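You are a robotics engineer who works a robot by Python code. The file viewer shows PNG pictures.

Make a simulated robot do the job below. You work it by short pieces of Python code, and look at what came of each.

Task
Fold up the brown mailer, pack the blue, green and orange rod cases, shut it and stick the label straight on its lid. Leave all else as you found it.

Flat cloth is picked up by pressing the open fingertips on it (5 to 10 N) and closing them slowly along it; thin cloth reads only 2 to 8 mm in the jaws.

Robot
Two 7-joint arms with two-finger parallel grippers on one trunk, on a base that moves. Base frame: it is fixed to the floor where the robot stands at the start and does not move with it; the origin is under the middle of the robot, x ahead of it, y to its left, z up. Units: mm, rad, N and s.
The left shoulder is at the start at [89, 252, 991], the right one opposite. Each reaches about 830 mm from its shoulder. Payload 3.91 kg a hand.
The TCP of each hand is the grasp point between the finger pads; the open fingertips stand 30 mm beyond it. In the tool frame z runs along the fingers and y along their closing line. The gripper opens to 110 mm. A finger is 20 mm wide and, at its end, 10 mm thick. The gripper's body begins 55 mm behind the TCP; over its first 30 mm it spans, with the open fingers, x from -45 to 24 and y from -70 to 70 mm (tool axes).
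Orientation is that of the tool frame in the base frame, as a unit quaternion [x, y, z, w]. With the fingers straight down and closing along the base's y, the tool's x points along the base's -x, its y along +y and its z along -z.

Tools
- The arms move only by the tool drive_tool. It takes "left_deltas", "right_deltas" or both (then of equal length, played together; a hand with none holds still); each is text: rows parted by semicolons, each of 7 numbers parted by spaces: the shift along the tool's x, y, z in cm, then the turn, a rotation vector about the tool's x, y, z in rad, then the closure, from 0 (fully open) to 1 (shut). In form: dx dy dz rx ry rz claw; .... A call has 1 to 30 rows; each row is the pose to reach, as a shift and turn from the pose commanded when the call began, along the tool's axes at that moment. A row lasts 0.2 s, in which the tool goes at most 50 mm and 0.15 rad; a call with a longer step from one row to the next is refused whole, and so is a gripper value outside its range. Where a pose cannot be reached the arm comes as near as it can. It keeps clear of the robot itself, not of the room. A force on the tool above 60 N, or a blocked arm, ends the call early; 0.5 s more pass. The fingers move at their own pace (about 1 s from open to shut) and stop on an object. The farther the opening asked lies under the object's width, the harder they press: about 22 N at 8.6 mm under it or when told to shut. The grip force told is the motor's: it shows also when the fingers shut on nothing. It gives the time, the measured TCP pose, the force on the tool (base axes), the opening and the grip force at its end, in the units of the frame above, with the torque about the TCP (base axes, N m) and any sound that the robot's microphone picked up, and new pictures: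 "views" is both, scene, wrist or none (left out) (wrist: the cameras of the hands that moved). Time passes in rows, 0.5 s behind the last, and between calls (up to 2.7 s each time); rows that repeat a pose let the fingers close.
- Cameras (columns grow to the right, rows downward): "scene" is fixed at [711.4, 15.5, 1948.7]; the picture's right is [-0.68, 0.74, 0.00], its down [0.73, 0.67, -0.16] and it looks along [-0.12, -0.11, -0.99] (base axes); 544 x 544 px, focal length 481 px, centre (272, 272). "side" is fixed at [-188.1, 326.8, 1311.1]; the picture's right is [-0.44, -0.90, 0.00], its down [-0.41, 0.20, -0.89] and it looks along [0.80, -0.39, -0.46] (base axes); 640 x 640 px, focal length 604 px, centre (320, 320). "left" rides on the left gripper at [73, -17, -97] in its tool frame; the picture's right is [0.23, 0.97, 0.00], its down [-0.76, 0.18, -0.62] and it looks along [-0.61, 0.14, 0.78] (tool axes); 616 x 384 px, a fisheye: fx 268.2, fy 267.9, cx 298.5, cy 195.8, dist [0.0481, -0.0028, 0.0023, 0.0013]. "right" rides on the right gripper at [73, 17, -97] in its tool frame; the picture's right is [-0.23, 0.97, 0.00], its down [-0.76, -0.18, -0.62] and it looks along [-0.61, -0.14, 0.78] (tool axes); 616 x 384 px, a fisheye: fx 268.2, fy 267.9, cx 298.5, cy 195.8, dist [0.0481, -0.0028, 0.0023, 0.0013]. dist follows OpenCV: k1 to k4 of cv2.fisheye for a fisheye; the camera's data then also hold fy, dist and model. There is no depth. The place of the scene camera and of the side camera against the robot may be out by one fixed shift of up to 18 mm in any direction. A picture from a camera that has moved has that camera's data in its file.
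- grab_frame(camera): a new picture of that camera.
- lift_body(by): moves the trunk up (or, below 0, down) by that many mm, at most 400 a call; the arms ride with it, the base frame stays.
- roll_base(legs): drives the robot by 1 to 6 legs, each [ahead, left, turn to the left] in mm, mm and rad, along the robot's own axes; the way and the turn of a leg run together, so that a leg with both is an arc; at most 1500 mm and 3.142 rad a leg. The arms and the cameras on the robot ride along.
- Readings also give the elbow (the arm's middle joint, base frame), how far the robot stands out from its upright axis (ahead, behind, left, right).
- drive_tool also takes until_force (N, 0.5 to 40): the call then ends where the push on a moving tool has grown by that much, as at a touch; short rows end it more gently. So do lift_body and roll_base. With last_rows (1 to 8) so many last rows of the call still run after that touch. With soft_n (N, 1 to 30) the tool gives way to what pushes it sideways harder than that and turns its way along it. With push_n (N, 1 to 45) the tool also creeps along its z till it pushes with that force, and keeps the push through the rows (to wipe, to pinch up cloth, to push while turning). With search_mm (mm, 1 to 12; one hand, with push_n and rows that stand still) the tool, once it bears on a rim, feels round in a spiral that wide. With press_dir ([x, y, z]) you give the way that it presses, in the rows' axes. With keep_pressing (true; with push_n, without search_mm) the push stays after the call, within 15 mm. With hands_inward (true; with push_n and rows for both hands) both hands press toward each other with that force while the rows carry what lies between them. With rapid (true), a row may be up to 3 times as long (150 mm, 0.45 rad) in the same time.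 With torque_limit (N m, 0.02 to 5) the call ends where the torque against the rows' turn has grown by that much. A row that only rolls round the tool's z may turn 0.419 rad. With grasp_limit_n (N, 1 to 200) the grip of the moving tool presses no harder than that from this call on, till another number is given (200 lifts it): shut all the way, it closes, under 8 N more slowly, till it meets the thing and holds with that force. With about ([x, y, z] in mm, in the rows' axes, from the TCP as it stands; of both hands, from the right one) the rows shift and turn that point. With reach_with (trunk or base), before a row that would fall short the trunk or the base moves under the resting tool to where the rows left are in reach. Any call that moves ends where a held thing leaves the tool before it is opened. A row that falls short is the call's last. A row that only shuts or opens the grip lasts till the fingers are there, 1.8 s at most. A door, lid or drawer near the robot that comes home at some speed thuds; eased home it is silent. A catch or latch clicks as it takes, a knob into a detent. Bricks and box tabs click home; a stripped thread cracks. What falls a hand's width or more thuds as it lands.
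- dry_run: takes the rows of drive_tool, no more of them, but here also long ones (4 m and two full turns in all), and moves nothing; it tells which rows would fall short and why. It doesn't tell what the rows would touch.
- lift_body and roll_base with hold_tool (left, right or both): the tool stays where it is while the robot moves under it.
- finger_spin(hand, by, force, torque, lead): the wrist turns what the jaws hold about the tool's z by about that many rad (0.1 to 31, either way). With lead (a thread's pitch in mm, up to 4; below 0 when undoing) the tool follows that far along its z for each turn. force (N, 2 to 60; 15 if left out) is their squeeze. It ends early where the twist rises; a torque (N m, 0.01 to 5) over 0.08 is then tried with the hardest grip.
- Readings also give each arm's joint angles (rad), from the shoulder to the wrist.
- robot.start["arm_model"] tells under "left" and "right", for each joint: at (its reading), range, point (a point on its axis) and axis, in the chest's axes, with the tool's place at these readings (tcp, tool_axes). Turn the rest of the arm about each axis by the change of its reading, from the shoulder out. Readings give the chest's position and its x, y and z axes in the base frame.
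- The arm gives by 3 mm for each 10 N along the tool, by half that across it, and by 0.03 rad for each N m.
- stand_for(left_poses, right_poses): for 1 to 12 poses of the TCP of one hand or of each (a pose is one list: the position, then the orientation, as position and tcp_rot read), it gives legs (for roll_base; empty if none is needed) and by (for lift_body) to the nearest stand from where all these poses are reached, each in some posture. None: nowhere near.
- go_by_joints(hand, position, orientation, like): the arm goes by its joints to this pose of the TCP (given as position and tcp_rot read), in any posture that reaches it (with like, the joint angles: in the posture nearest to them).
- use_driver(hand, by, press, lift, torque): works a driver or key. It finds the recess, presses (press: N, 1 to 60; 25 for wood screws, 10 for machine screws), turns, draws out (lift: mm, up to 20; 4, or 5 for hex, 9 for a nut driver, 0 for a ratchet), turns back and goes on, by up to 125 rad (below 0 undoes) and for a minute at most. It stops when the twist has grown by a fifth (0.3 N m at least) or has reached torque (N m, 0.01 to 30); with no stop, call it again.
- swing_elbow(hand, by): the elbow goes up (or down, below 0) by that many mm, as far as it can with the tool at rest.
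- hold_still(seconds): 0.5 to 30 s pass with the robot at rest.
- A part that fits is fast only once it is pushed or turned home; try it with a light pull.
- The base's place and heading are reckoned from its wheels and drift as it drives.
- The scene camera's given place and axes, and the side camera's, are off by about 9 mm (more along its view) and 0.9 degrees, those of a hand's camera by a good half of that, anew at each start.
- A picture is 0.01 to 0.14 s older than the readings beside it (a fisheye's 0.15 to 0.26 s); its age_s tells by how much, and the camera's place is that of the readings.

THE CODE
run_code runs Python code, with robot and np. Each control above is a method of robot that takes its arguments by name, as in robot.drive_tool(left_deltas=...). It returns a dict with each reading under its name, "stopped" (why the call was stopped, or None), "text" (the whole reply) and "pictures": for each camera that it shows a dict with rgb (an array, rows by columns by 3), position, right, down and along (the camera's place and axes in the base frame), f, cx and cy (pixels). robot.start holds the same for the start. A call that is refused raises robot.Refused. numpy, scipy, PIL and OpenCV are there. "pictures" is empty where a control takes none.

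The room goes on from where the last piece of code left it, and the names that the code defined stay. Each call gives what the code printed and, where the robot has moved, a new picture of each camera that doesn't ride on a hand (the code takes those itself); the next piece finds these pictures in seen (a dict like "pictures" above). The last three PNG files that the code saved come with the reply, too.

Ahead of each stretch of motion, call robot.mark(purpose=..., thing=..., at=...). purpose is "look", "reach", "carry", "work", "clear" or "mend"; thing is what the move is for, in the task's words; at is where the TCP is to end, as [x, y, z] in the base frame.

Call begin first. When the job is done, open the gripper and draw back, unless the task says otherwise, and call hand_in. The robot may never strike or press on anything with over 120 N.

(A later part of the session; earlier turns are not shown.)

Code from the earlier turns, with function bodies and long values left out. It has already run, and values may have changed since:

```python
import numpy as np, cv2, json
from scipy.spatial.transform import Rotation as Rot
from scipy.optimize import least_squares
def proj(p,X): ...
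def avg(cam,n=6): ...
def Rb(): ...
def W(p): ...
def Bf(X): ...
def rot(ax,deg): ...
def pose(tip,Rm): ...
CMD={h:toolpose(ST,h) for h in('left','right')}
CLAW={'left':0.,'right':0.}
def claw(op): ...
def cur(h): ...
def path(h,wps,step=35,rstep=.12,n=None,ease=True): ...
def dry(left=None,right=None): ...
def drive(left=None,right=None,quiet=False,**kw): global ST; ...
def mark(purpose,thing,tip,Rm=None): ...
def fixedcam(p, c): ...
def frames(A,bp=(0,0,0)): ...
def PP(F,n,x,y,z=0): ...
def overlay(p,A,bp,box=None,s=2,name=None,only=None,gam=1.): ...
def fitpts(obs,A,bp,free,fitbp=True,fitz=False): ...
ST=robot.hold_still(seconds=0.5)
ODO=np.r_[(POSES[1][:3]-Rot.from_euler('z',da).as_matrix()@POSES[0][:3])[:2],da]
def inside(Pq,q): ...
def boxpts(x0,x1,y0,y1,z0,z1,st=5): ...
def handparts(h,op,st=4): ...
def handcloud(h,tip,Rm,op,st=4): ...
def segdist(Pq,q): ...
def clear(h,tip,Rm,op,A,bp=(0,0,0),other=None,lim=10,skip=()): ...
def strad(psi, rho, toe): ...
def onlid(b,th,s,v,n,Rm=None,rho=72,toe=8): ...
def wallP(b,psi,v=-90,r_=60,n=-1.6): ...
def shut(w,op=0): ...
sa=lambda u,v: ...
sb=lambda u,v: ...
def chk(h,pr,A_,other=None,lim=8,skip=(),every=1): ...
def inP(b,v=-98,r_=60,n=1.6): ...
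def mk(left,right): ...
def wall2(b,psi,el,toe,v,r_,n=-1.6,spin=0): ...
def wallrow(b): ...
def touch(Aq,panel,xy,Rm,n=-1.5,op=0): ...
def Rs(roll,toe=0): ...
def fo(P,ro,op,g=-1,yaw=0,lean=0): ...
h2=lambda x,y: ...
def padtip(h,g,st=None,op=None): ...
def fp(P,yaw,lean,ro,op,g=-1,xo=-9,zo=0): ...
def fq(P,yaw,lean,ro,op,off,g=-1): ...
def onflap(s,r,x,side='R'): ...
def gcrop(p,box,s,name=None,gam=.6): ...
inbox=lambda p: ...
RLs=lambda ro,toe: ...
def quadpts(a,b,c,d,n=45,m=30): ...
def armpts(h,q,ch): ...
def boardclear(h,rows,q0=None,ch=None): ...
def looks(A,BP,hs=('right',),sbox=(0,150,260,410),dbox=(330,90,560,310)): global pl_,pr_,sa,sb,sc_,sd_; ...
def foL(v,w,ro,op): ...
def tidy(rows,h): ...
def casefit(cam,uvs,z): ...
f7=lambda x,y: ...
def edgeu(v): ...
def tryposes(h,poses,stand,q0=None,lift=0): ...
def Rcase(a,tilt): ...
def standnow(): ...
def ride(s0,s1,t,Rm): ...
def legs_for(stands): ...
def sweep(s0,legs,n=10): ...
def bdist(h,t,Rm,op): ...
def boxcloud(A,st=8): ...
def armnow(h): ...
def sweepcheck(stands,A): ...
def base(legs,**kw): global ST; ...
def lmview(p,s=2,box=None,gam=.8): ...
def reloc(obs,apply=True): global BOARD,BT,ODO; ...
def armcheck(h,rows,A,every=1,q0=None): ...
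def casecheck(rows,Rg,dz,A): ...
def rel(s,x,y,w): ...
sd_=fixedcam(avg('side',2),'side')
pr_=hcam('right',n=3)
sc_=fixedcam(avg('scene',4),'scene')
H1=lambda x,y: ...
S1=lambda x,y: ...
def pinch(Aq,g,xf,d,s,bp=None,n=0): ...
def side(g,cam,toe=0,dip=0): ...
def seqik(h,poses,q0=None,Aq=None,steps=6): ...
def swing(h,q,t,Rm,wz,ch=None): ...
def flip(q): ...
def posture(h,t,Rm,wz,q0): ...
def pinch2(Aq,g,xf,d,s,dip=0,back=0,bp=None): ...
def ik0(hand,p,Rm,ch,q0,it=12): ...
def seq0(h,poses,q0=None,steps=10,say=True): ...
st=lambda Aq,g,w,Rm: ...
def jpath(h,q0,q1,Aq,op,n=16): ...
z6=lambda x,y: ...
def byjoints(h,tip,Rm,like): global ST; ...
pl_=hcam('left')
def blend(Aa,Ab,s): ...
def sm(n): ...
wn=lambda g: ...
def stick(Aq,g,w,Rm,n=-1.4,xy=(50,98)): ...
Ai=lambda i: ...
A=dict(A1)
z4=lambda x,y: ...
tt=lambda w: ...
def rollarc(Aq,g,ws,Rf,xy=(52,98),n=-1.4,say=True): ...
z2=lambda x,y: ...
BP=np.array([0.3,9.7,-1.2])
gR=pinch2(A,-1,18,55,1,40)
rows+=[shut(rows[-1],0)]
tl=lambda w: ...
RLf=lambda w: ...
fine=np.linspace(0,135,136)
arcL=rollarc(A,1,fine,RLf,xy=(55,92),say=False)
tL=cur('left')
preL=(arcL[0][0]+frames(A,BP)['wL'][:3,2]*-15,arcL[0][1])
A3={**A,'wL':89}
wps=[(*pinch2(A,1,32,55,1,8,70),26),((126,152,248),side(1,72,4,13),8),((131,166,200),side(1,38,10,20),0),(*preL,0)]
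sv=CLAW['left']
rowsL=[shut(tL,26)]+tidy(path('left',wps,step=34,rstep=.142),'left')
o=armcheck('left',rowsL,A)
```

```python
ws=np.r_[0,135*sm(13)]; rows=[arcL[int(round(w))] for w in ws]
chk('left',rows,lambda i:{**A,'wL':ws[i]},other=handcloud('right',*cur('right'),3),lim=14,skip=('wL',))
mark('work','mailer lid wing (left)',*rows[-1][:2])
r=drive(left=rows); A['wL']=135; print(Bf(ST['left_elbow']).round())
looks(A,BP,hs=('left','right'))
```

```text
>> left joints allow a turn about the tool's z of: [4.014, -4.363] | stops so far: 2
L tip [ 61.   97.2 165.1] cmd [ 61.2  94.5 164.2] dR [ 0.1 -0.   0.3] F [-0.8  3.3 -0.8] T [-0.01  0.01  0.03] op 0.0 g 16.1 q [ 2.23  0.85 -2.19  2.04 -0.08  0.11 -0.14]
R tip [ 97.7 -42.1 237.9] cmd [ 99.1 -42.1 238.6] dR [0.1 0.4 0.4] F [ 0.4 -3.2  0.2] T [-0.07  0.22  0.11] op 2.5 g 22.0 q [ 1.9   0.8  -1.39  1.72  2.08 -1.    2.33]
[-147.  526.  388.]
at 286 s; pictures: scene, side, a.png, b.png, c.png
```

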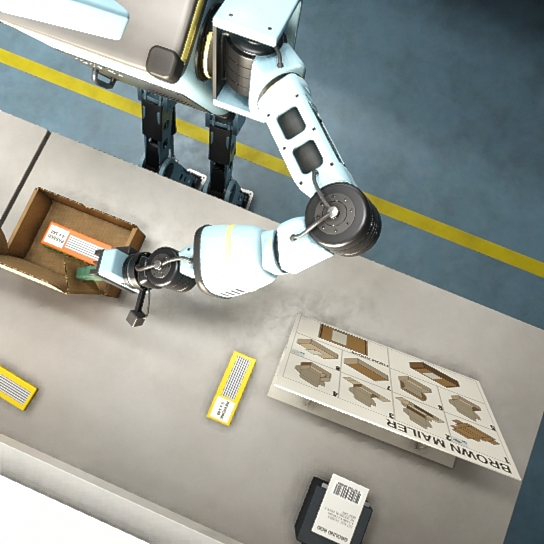

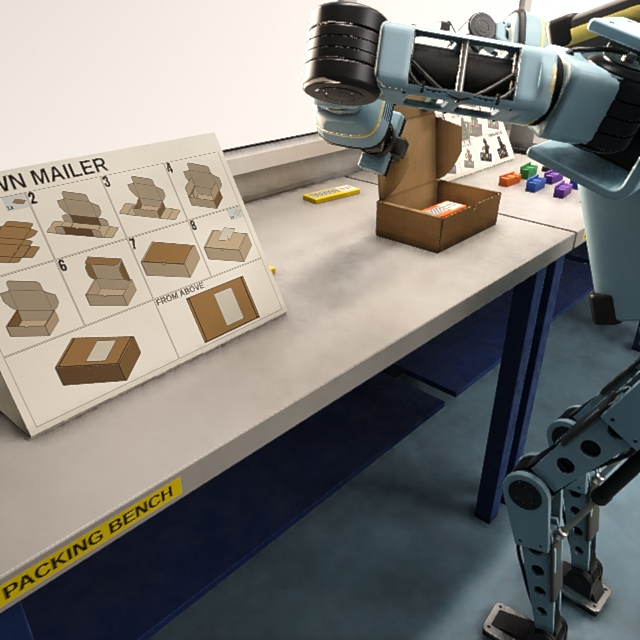

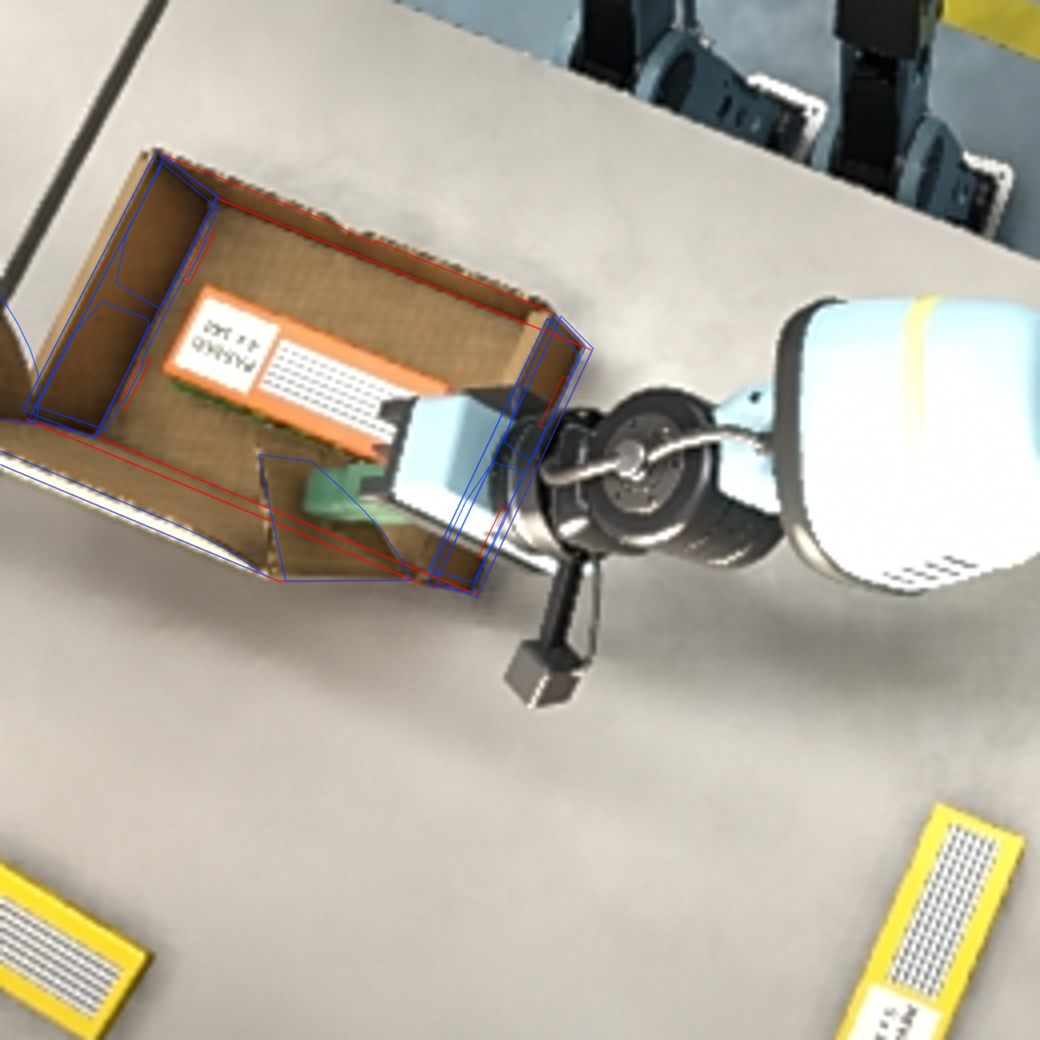

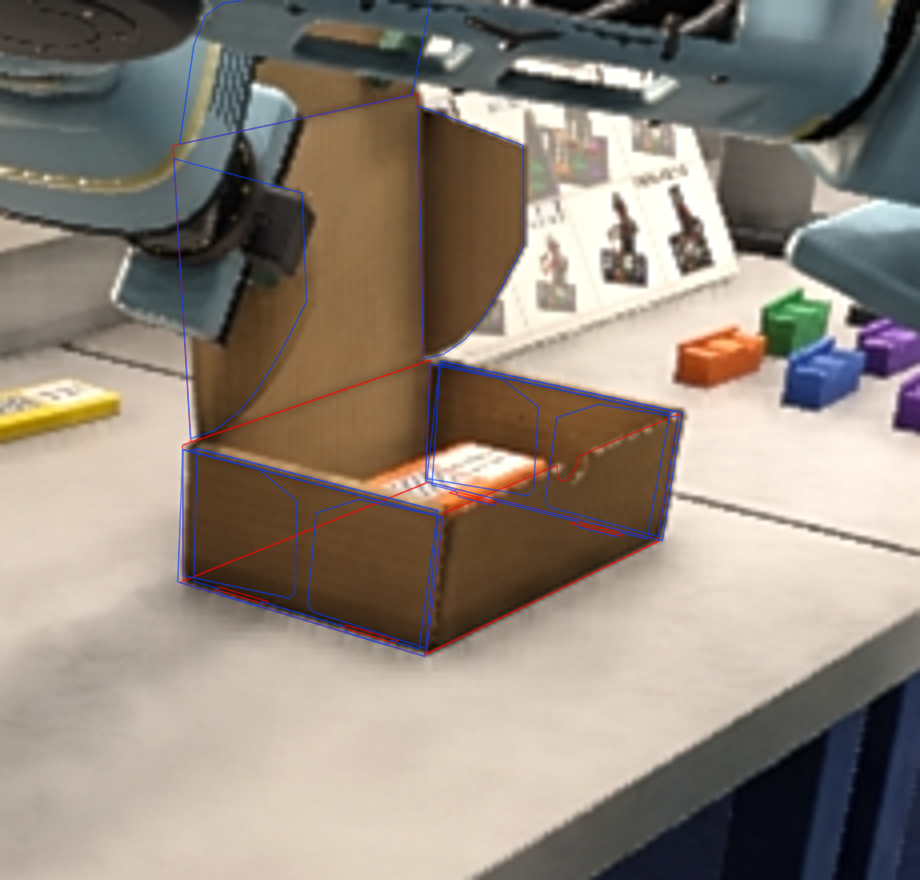

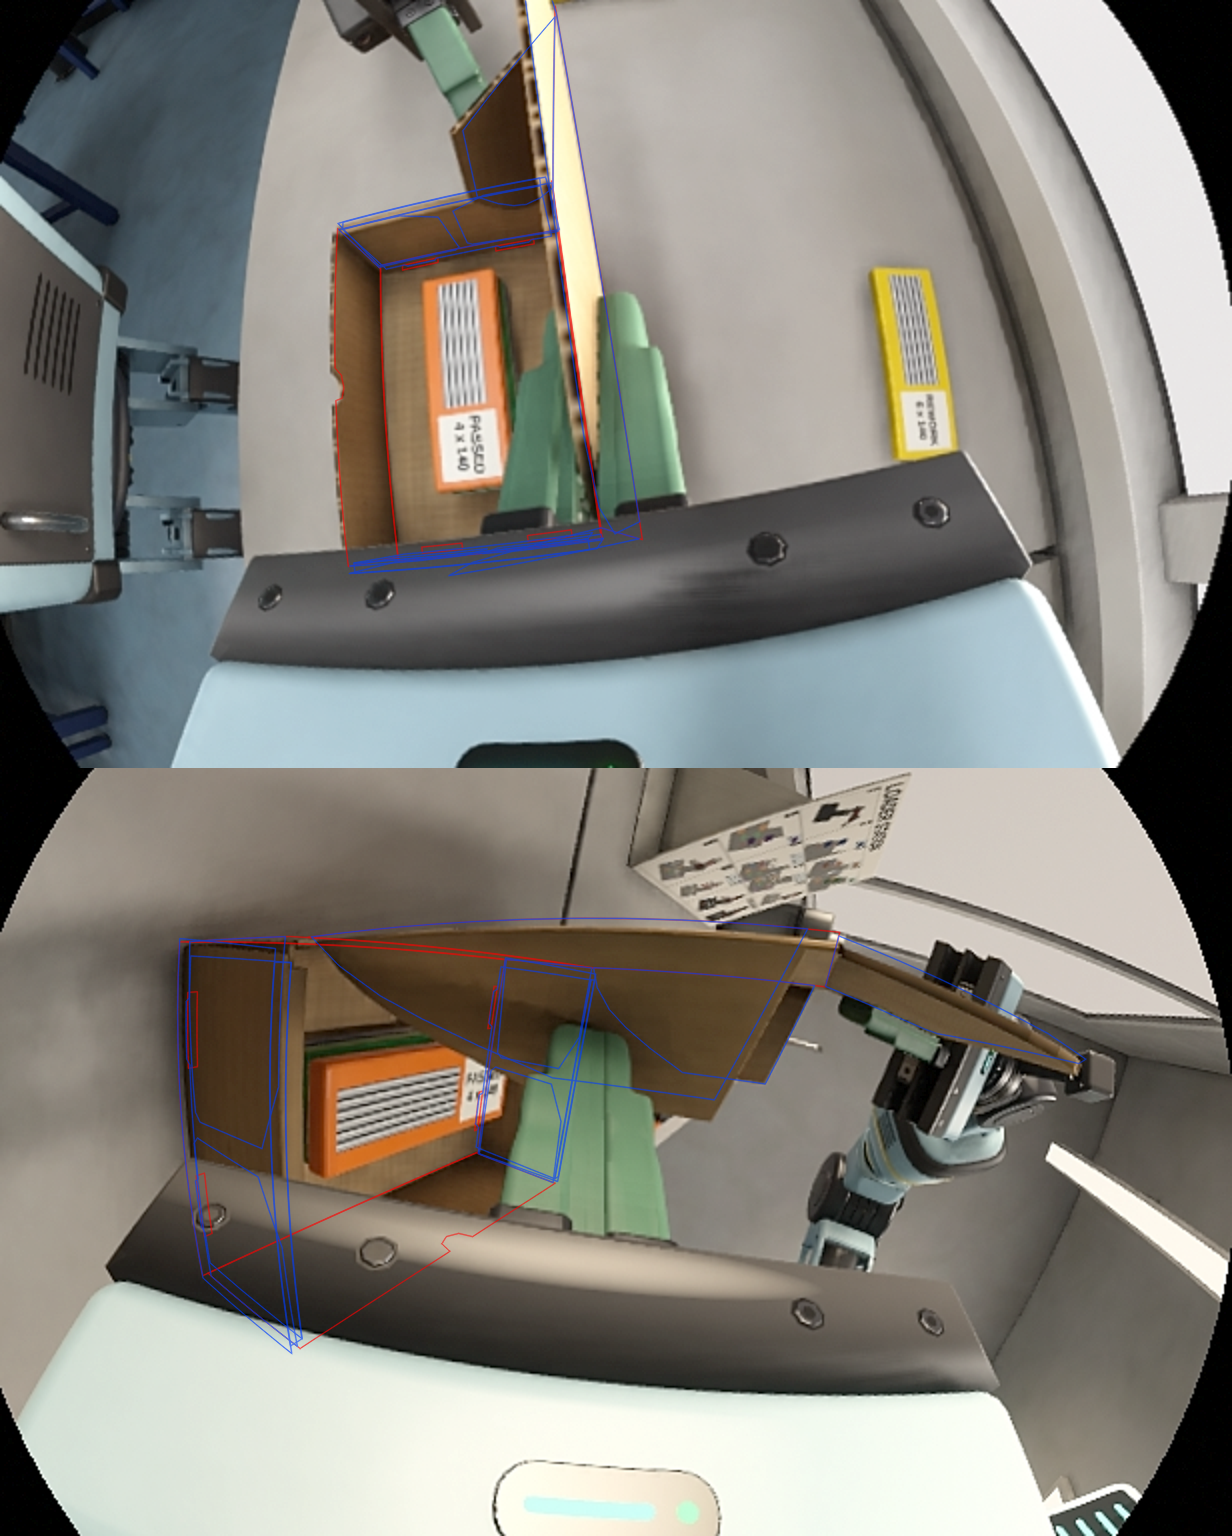

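```python
zl=lambda x,y:np.array([x/2,(y-768)/2])
ob=[(pl_,'wL',(63.5,-119.5),zl(713,1119)),(pl_,'wL',(0,-142.5),zl(803,941)),(pl_,'wL',(0,-2),zl(318,946)),(pl_,'tf',(0,104.7),zl(838,948)),(pl_,'sL',(0,-77.5),zl(187,945)),(pl_,'wR',(63.5,119.5),zl(765,1083)),
    (pr_,'wL',(63.5,-119.5),z2(452,131)),(pr_,'f',(72.8,-11),z2(333,372)),(pr_,'f',(72.8,11),z2(334,405))]
A_,bp_=fitpts(ob,A,BP,['lid','wL','wR']); A_,bp_=fitpts(ob,A,BP,['lid','wL','wR'],fitz=True)
```

```text
bp [-2.   6.4 -1. ] dz 0.0 {'lid': -4.2, 'wL': 130.5, 'wR': 80.5} res [-1.1 -0.7  0.9  0.  -0.2 -0.5 -1.3 -0.3 -0.6 -0.1  0.4  0.1 -0.9  0.2
 -0.6  0.7 -0.6  0.4]
bp [-1.9  6.5 -1. ] dz 0.2 {'lid': -4.2, 'wL': 130.6, 'wR': 81.2} res [-0.8 -0.7  1.4  0.1 -0.1 -0.4 -0.9 -0.2 -0.6 -0.   0.5  0.2 -0.9  0.
 -0.6  0.7 -0.6  0.4]
at 286 s; pictures: none, as the robot has not moved
```

```python
BP0=BP.copy(); BP=np.array([0.3,9.7,-1.2])
arcL2=rollarc(A,1,np.linspace(0,141,142),lambda w:RLf(min(w,135)),xy=(55,92),say=False)
BP=np.array([-1.0,8.0,-1.1]); A['lid']=-4.2; A['wL']=88
preL=pinch2(A,1,42,12,-1,0,42)
first=[arcL2[138],arcL2[141],arcL2[141]]
sv=CMD['left']; CMD['left']=pose(*first[-1][:2])
wps=[(arcL2[105][0],arcL2[105][1],0),(arcL2[72][0]+[-2,8,3],side(1,2,-4,22),0),((66,160,205),side(1,-30,-2,14),10),((90,158,250),side(1,-62,0,5),24),(*preL,24)]
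rows=first+tidy(path('left',wps,step=32,rstep=.14),'left'); CMD['left']=sv
print([(r_[0].round().tolist(),round(110*(1-r_[2]))) for r_ in rows])
print(max(np.linalg.norm(Rot.from_matrix(rows[i+1][1]@rows[i][1].T).as_rotvec()) for i in range(len(rows)-1)))
chk('left',rows[5:],{**A,'wL':84},lim=14); o=armcheck('left',rows,A); print(o[:,2]); dry(left=rows);
```

```text
[([62.0, 93.0, 164.0], 0), ([64.0, 92.0, 164.0], 0), ([64.0, 92.0, 164.0], 0), ([54.0, 105.0, 165.0], 0), ([53.0, 124.0, 166.0], 0), ([54.0, 147.0, 168.0], 0), ([55.0, 152.0, 171.0], 0), ([57.0, 155.0, 177.0], 3), ([59.0, 158.0, 185.0], 3), ([62.0, 159.0, 195.0], 8), ([66.0, 160.0, 204.0], 8), ([70.0, 160.0, 214.0], 13), ([76.0, 160.0, 225.0], 13), ([81.0, 159.0, 236.0], 19), ([87.0, 159.0, 245.0], 19), ([90.0, 158.0, 251.0], 24), ([93.0, 155.0, 255.0], 24), ([96.0, 151.0, 258.0], 24), ([98.0, 146.0, 261.0], 24), ([99.0, 141.0, 262.0], 24)]
0.1271804000682446
box arm/hand 113 2 board arm/hand 66 70 ik 0 q [ 2.24  0.79 -2.25  1.58  0.55  1.    0.91] el [-135.  510.  389.]
[160 160 160 149 129 104  96  90  86  82  80  76  73  70  68  66  66  68
  71  75]
every row is in reach
at 286 s; pictures: scene, side
```

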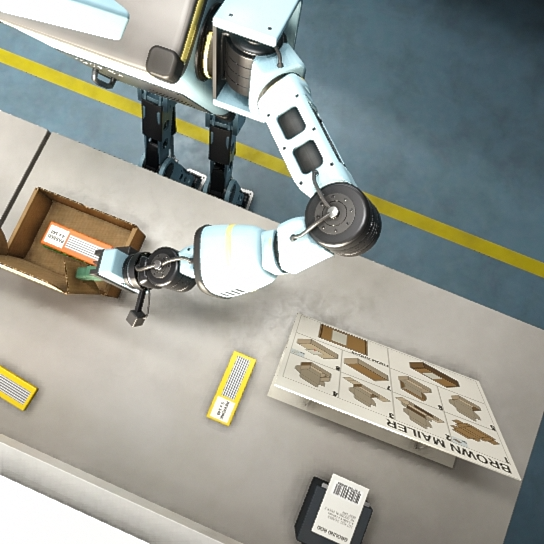

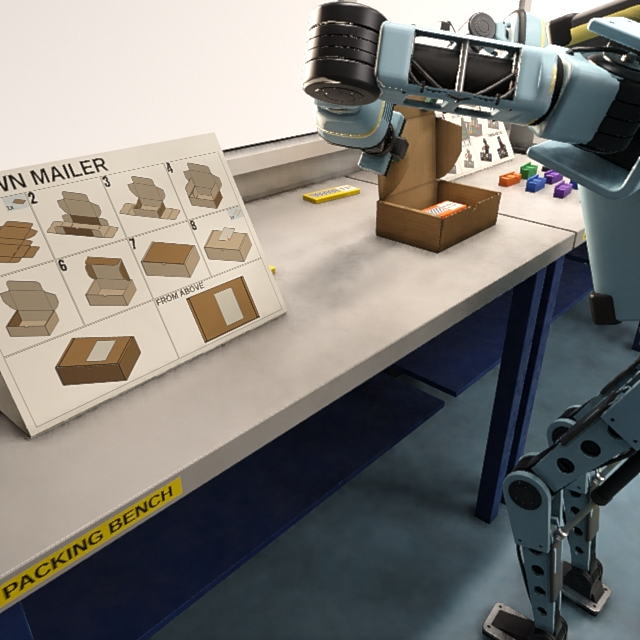

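```python
mark('work','mailer lid wing (left)',*rows[1][:2])
r=drive(left=rows[:2],quiet=True)
mark('reach','mailer tuck flap',*pinch2(A,1,42,12,-1))
r=drive(left=rows[3:]); print(Bf(ST['left_elbow']).round())
looks(A,BP,hs=('left','right'))
```

```text
>> left joints allow a turn about the tool's z of: [4.014, -4.363] | stops so far: 2
  >> left joints allow a turn about the tool's z of: [5.061, -2.269] | stops so far: 2
L tip [ 99.3 140.5 262.6] cmd [ 99.1 140.8 262.4] dR [ 0.1  0.  -0.1] F [-0.1 -0.2 -0.4] T [ 0.01 -0.02  0.01] op 24.2 g 0.0 q [ 2.21  0.81 -2.19  1.58  0.5   0.98  0.95]
R tip [ 98.5 -42.  238.5] cmd [ 99.1 -42.1 238.6] dR [-0.   0.4  0.6] F [-0.4 -0.   2.3] T [0.21 0.11 0.12] op 2.5 g 22.0 q [ 1.92  0.8  -1.4   1.72  2.08 -0.99  2.33]
[-136.  514.  380.]
at 291 s; pictures: scene, side, a.png, b.png, c.png
```

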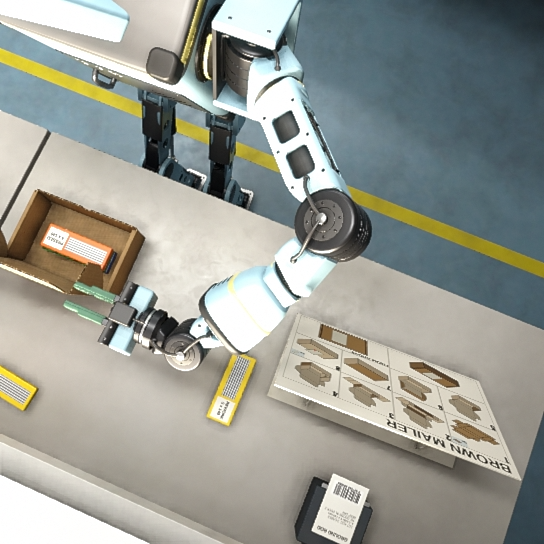

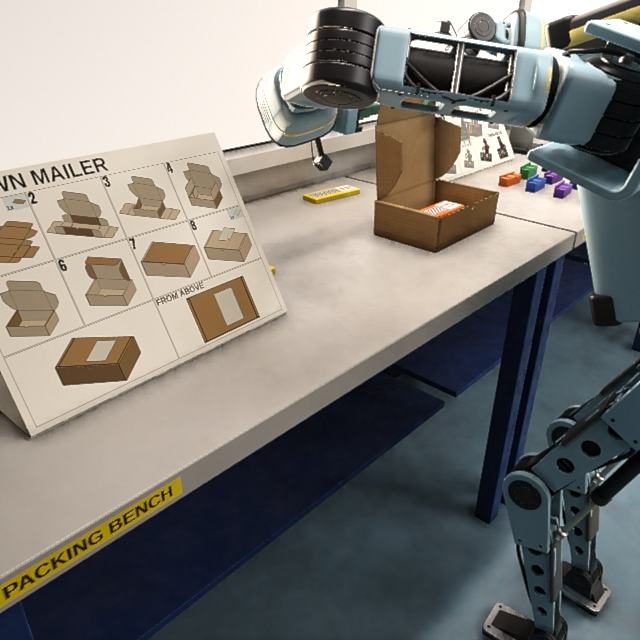

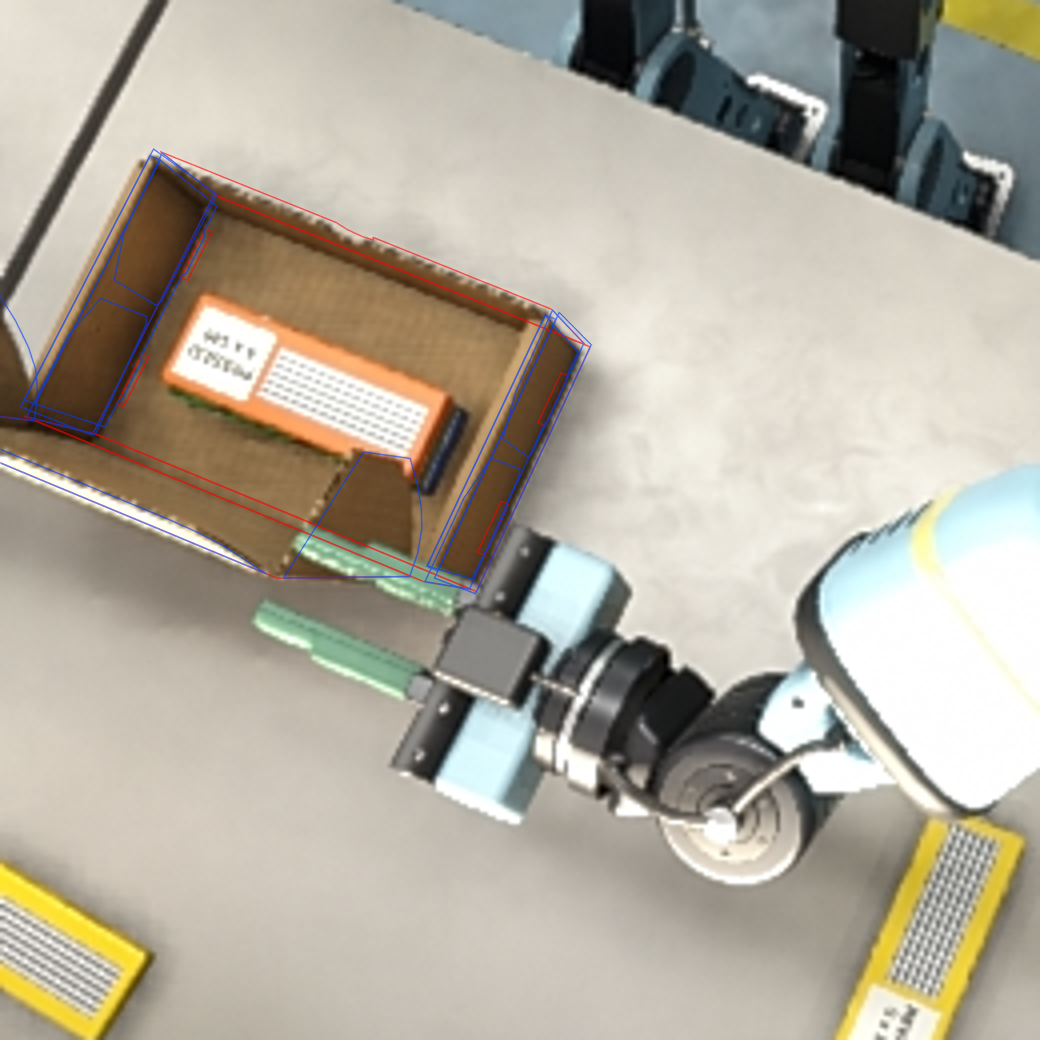

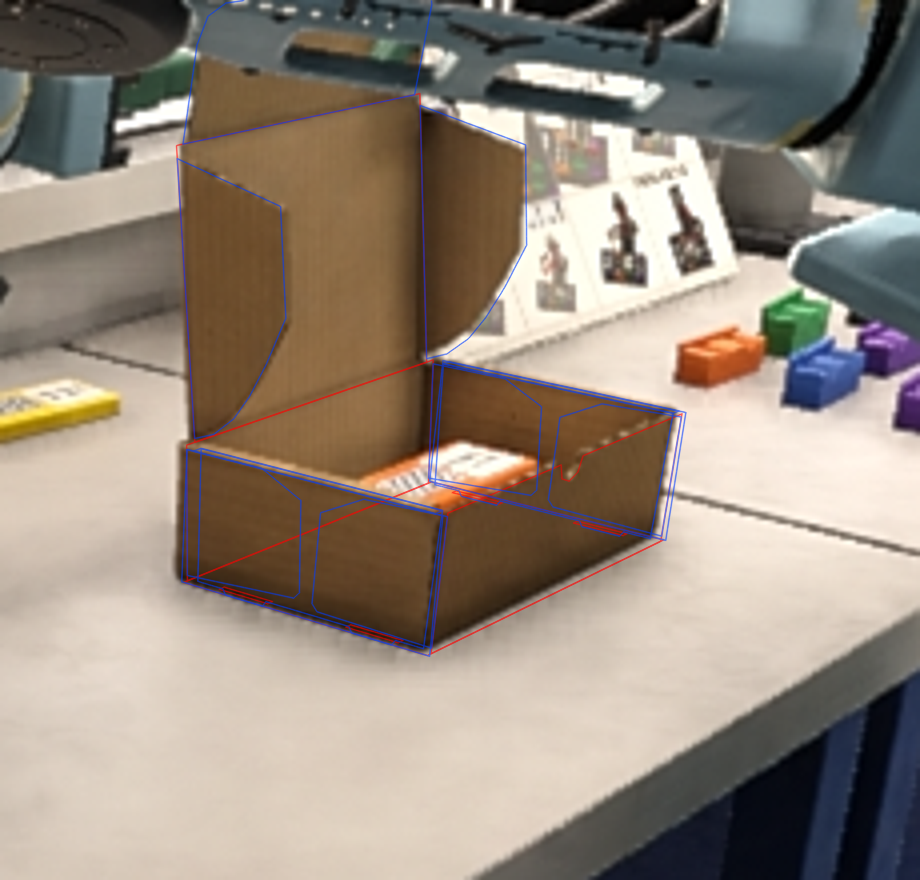

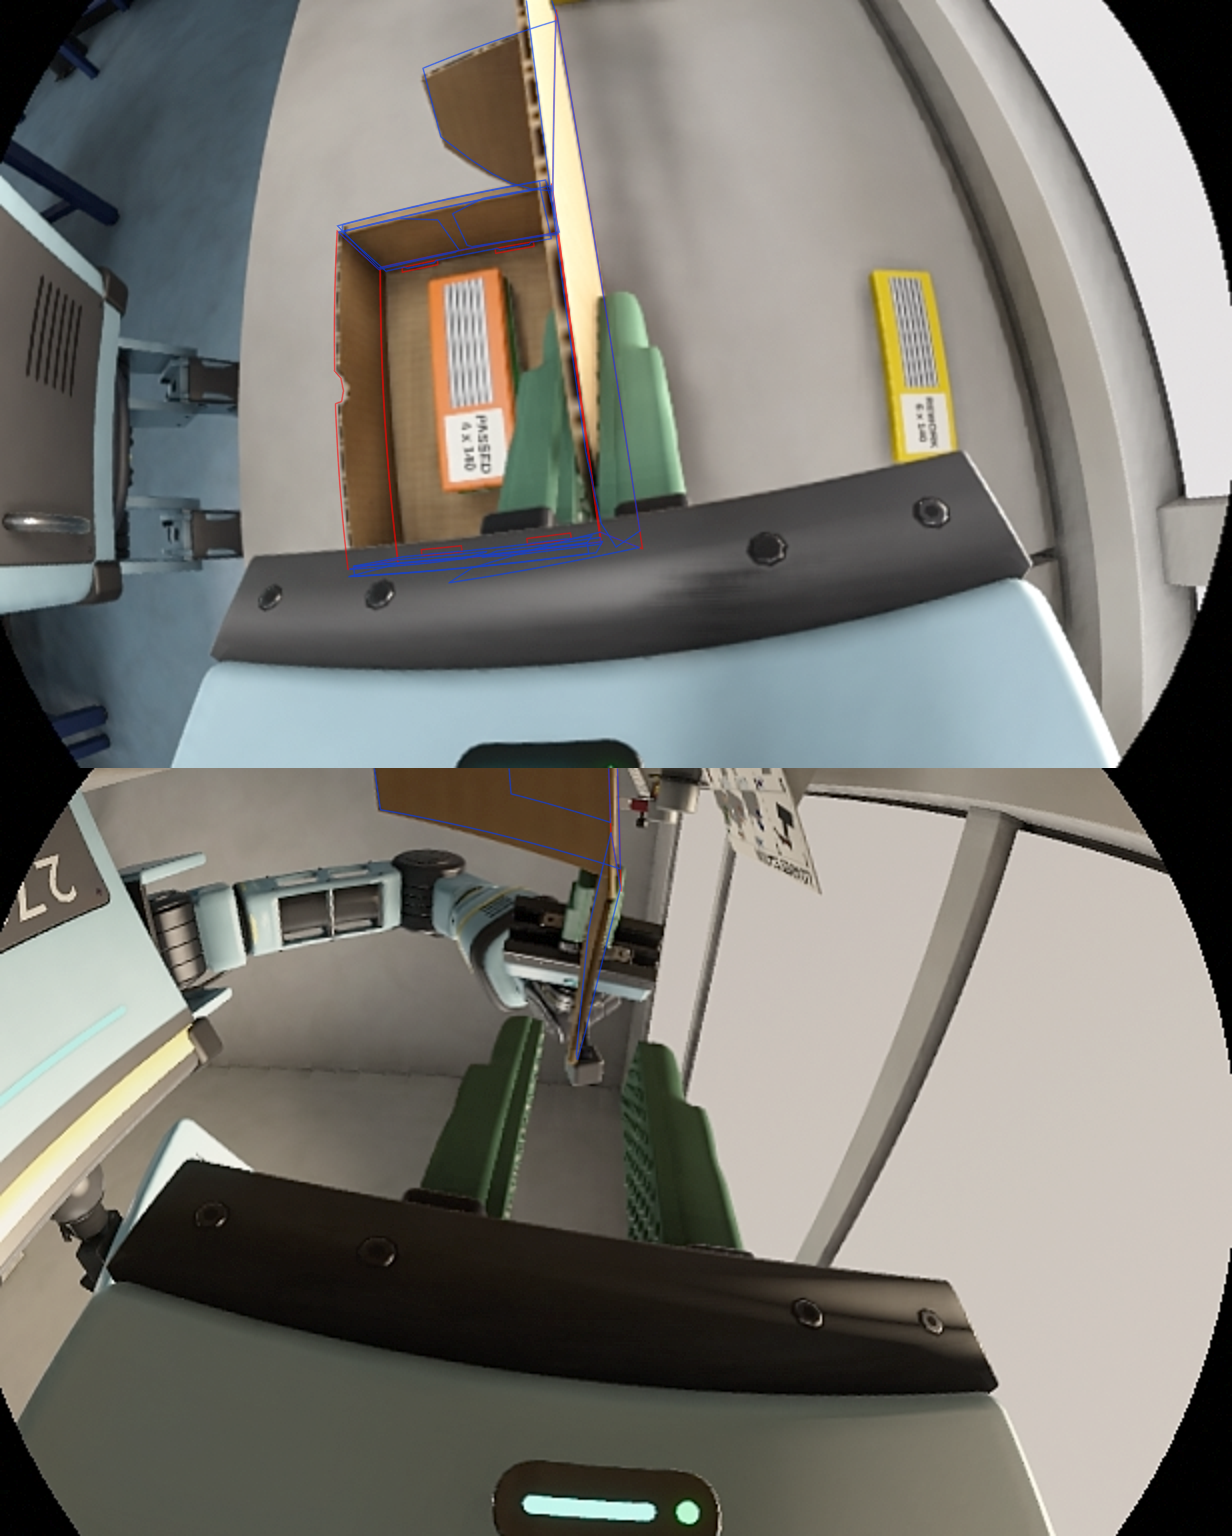

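```python
overlay(pl_,A,BP,(170,0,350,170),6,'a.png',gam=.7)
gcrop(pl_,(170,0,350,170),6,'b.png',gam=.6)
overlay(pr_,A,BP,(150,0,330,280),4,'c.png',gam=.8)
```

```text
at 291 s; pictures: a.png, b.png, c.png
```

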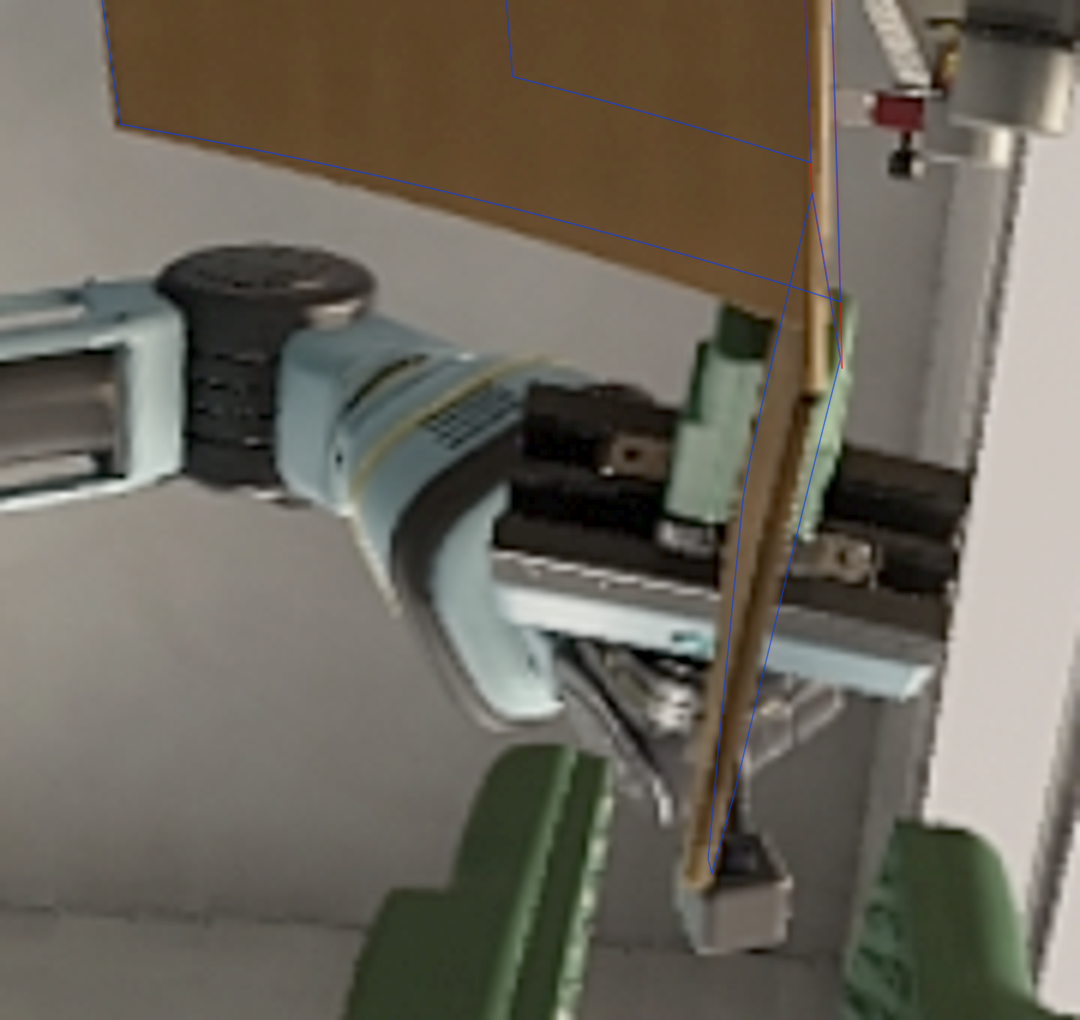

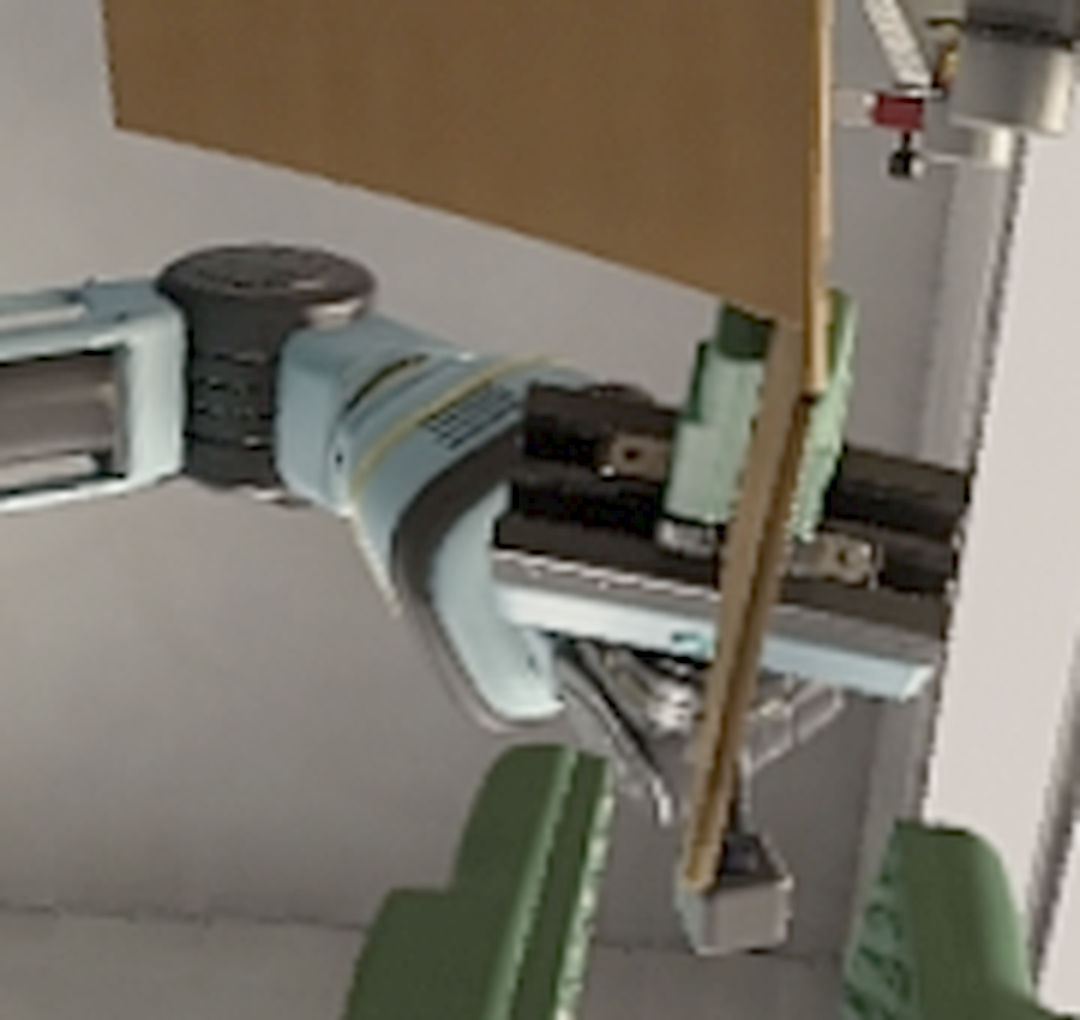

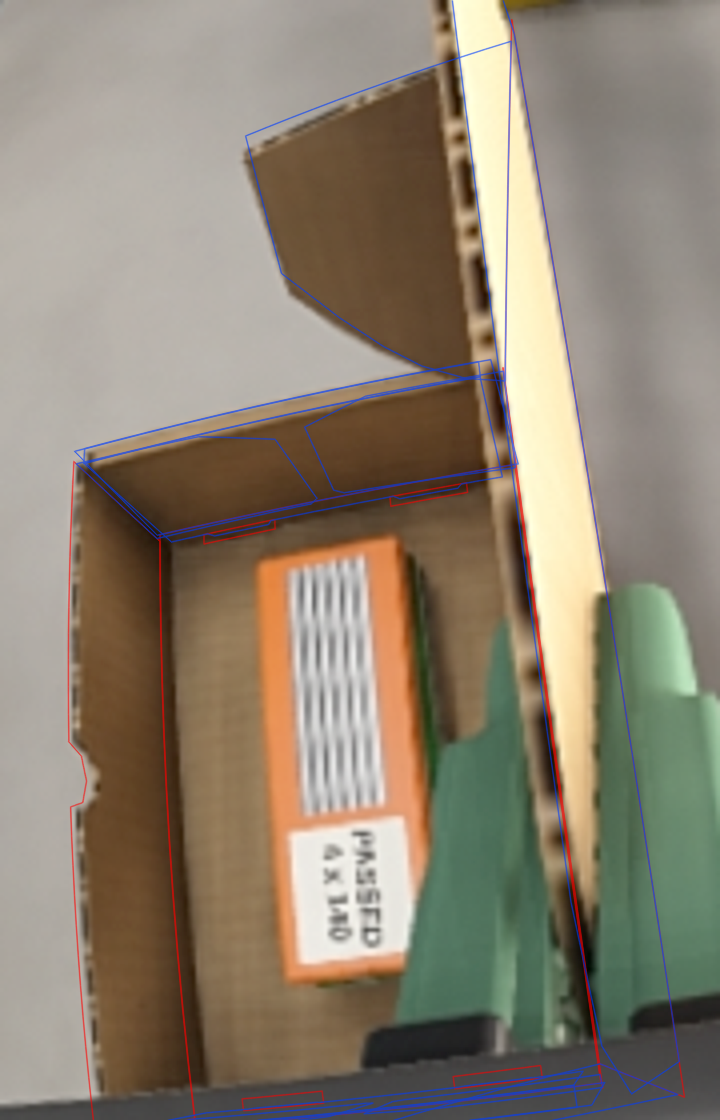

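```python
l6=lambda x,y:np.array([170+x/6,y/6]); r4=lambda x,y:np.array([150+x/4,y/4])
obh=[(pl_,'wL',(63.5,-119.5),l6(118,123)),(pl_,'lid',(148.8,110),l6(815,388)),(pl_,'tf',(48,104.7),l6(697,882)),
     (pr_,'wL',(63.5,-119.5),r4(248,150)),(pr_,'wL',(63.5,-66),r4(290,288)),(pr_,'f',(72.8,-11),r4(79,742)),(pr_,'f',(72.8,11),r4(81,808)),(pr_,'f',(72.8,-117),r4(81,466)),(pr_,'f',(61.8,0),r4(97,780))]
A_,bp_=fitpts(obh,A,BP,['lid','wL','tf']); A_,bp_=fitpts(obh,A,BP,['lid','wL','tf'],fitz=True)
gcrop(sc_,(0,175,160,310),7,'a.png',gam=.8); gcrop(sd_,(365,100,505,260),7,'b.png',gam=.7)
```

```text
bp [ 5.7 15.2  4. ] dz 0.0 {'lid': -4.3, 'wL': 100.8, 'tf': 15.1} res [ 1.6 -0.3 -0.9  1.6  1.  -4.  -1.6 -0.6 -3.  -0.4  1.2 -1.2  2.4 -1.6
 -3.9 -0.7  1.7 -1. ]
bp [ 5.8 14.6  3.7] dz 0.4 {'lid': -4.1, 'wL': 100.4, 'tf': 14.9} res [ 1.6 -0.  -1.   2.   1.  -4.1 -1.7 -0.6 -2.9 -0.4  1.2 -1.1  2.3 -1.5
 -3.7 -0.8  1.6 -0.9]
at 291 s; pictures: a.png, b.png
```

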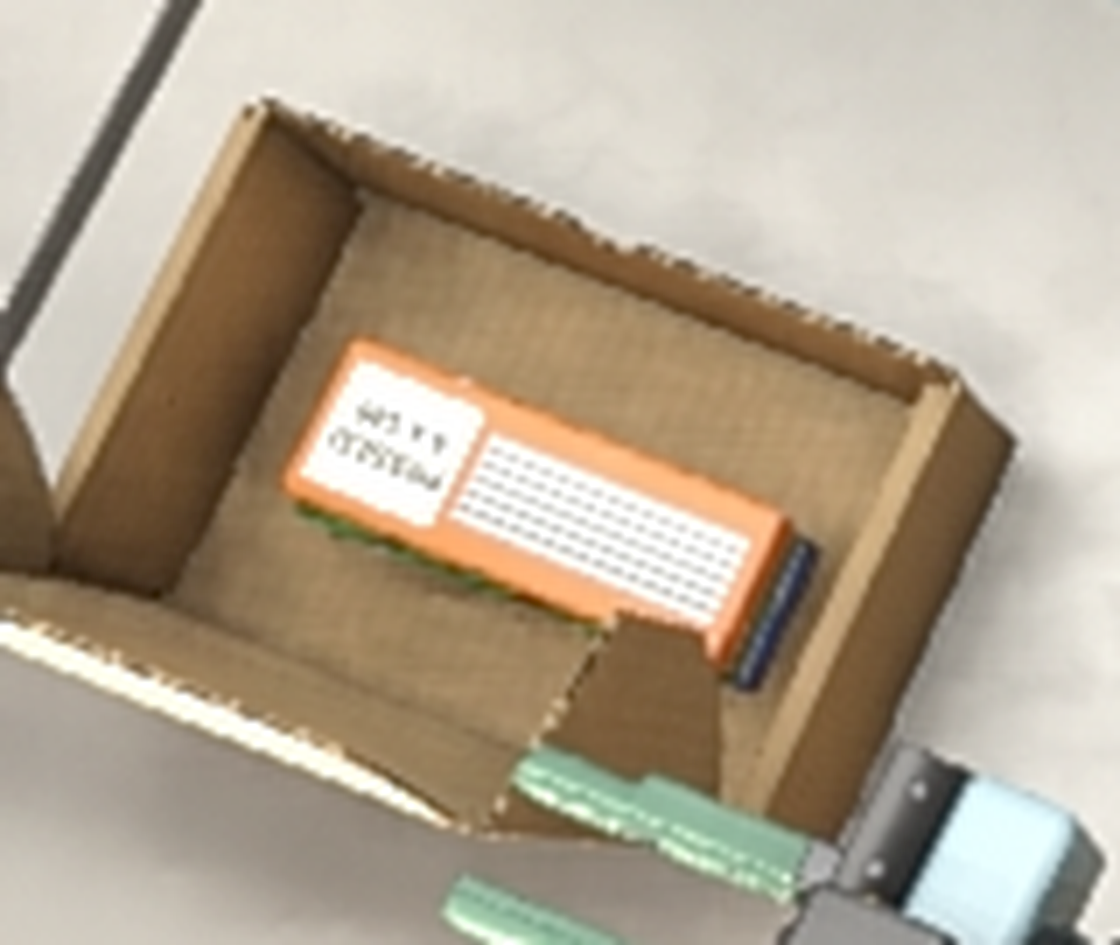

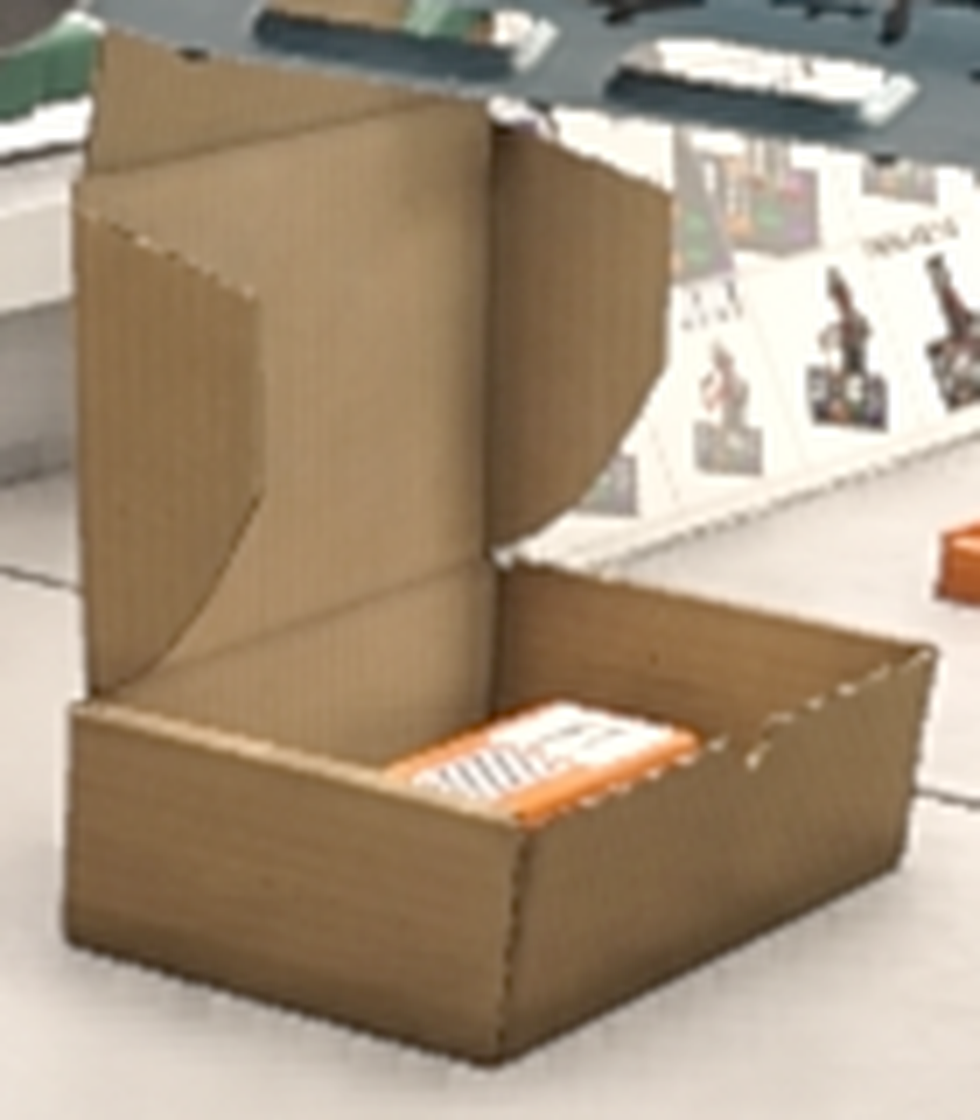

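```python
s7=lambda x,y:np.array([x/7,175+y/7]); d7=lambda x,y:np.array([365+x/7,100+y/7])
obf=[(sc_,'f',(72.8,117),s7(262,104)),(sc_,'f',(72.8,-117),s7(945,378)),(sc_,'sL',(0,77.5),s7(1017,441)),(sc_,'wL',(63.5,-119.5),s7(617,611)),(sc_,'wL',(63.5,-66),s7(706,633)),
     (sd_,'sL',(72.6,77.5),d7(520,826)),(sd_,'sL',(0,77.5),d7(497,1064)),(sd_,'sL',(0,-77.5),d7(65,936)),(sd_,'sL',(72.6,-77.5),d7(73,711)),(sd_,'sR',(72.6,-77.5),d7(935,647)),(sd_,'sR',(0,-77.5),d7(900,866)),
     (sd_,'wL',(63.5,-119.5),d7(257,295)),(sd_,'wL',(63.5,-66),d7(262,492)),(sd_,'wR',(63.5,119.5),d7(670,195)),(sd_,'wR',(63.5,66),d7(668,362)),(sd_,'lid',(148.8,110),d7(76,183))]
A_,bp_=fitpts(obf,A,BP,['lid','wL','wR'])
def fitall(obh,obf,A,bp,free,so=3.):
    def rs(x):
        A2={**A,**dict(zip(free,x[7:]))}; F=frames(A2,x[:3])
        r=[proj(c,W(PP(F,n,*xy)))-uv for c,n,xy,uv in obh]+[(proj(c,W(rot('z',x[6])@PP(F,n,*xy)+x[3:6]))-uv)*2 for c,n,xy,uv in obf]
        return np.r_[np.concatenate(r),x[3:6]/so,x[6]/.3]
    s=least_squares(rs,np.r_[bp,0,0,0,0,[A[k] for k in free]],loss='soft_l1'); x=s.x
    print('bp',x[:3].round(1),'fixed off',x[3:7].round(1),{k:round(float(v),1) for k,v in zip(free,x[7:])}); print('res',s.fun.round(1))
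    return {**A,**dict(zip(free,x[7:]))},x[:3],x[3:7]
obh2=[o for o in obh if o[1]!='tf']
A_,bp_,off=fitall(obh2,obf,A,BP,['lid','wL','wR'])
```

```text
bp [ 5.5  4.6 -0.8] dz -0.0 {'lid': -1.4, 'wL': 89.8, 'wR': 87.5} res [-0.4  0.3  0.1  0.  -0.1 -0.2  0.7 -0.4 -0.8 -0.6 -0.2 -0.3 -0.2  0.7
 -0.3  0.6 -0.2 -0.2  0.6 -0.4  0.6  0.1 -0.1  0.3 -0.6 -0.1  0.2 -0.7
 -0.3  0.4 -0.4 -0.4]
bp [ 3.7  7.1 -0.8] fixed off [ 1.6 -2.6 -0.3  0. ] {'lid': -1.8, 'wL': 90.2, 'wR': 86.8}
res [ 0.  -3.8  0.3 -2.5 -1.4  0.3 -0.8 -0.6  0.4  0.2  0.4 -0.   0.5 -1.2
  0.3  0.5 -0.6  0.5  0.3 -0.1 -0.1 -0.6  0.7 -0.3 -2.1 -1.1 -0.2 -0.3
 -0.2  1.7 -0.4  1.6 -0.1 -0.   1.3 -0.5  1.4  0.6 -0.4  0.3 -1.1 -0.4
  0.3 -1.6 -0.4  0.7 -1.5 -0.5  0.5 -0.9 -0.1  0.1]
at 291 s; pictures: none, as the robot has not moved
```

```python
obf2=obf+[(sd_,'lid',(0,110),d7(91,699)),(sd_,'lid',(0,-110),d7(488,556)),(sd_,'lid',(148.8,-110),d7(490,103))]
A_,bp_,off=fitall(obh2,obf2,A,BP,['lid','wL','wR','b','f'])
ODO=ODO-np.r_[(Rb()@np.r_[off[:2],0])[:2],0]
A={**A_}; BP=bp_.copy(); A['tf']=97-A['b']-A['lid']; print(A,BP)
sc_=fixedcam(avg('scene',6),'scene'); sd_=fixedcam(avg('side',6),'side')
overlay(sc_,A,BP,(0,175,160,310),7,'a.png',gam=.8); overlay(sd_,A,BP,(365,100,505,260),7,'b.png',gam=.7); overlay(pr_,A,BP,(150,0,330,280),4,'c.png',gam=.8);
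```

```text
bp [ 4.8  7.2 -0.7] fixed off [ 1.2 -2.9 -0.6  0. ] {'lid': -3.0, 'wL': 90.1, 'wR': 86.8, 'b': 87.0, 'f': 87.8}
res [ 0.1 -3.3  0.6 -2.3 -1.4 -0.1 -1.  -0.9  0.1  0.3  0.2  0.2  0.1 -0.9
  0.2  0.6 -0.7  0.1  0.3 -1.  -0.6 -0.3  0.7 -0.6 -2.  -1.6 -0.4 -0.2
 -0.4  1.7 -0.8  1.7 -0.4  0.1  0.6 -0.5  0.7  0.5 -0.1  0.4 -0.7 -0.4
  0.2 -1.6 -0.3  0.6 -1.3 -0.2 -0.8  0.1  0.1  0.9  0.4 -3.4  0.4 -1.
 -0.2  0.1]
{'f': np.float64(87.80277544839066), 'b': np.float64(86.98468587181753), 'efL': 90, 'efR': 90, 'ebL': 90, 'ebR': 90, 'sL': 89, 'sR': 89, 'rL': 181, 'rR': 181, 'lid': np.float64(-2.9609779966574643), 'wL': np.float64(90.07399347272114), 'wR': np.float64(86.75321071573617), 'tf': np.float64(12.976292124839931)} [ 4.79650929  7.15641529 -0.65738306]
at 291 s; pictures: a.png, b.png, c.png
```

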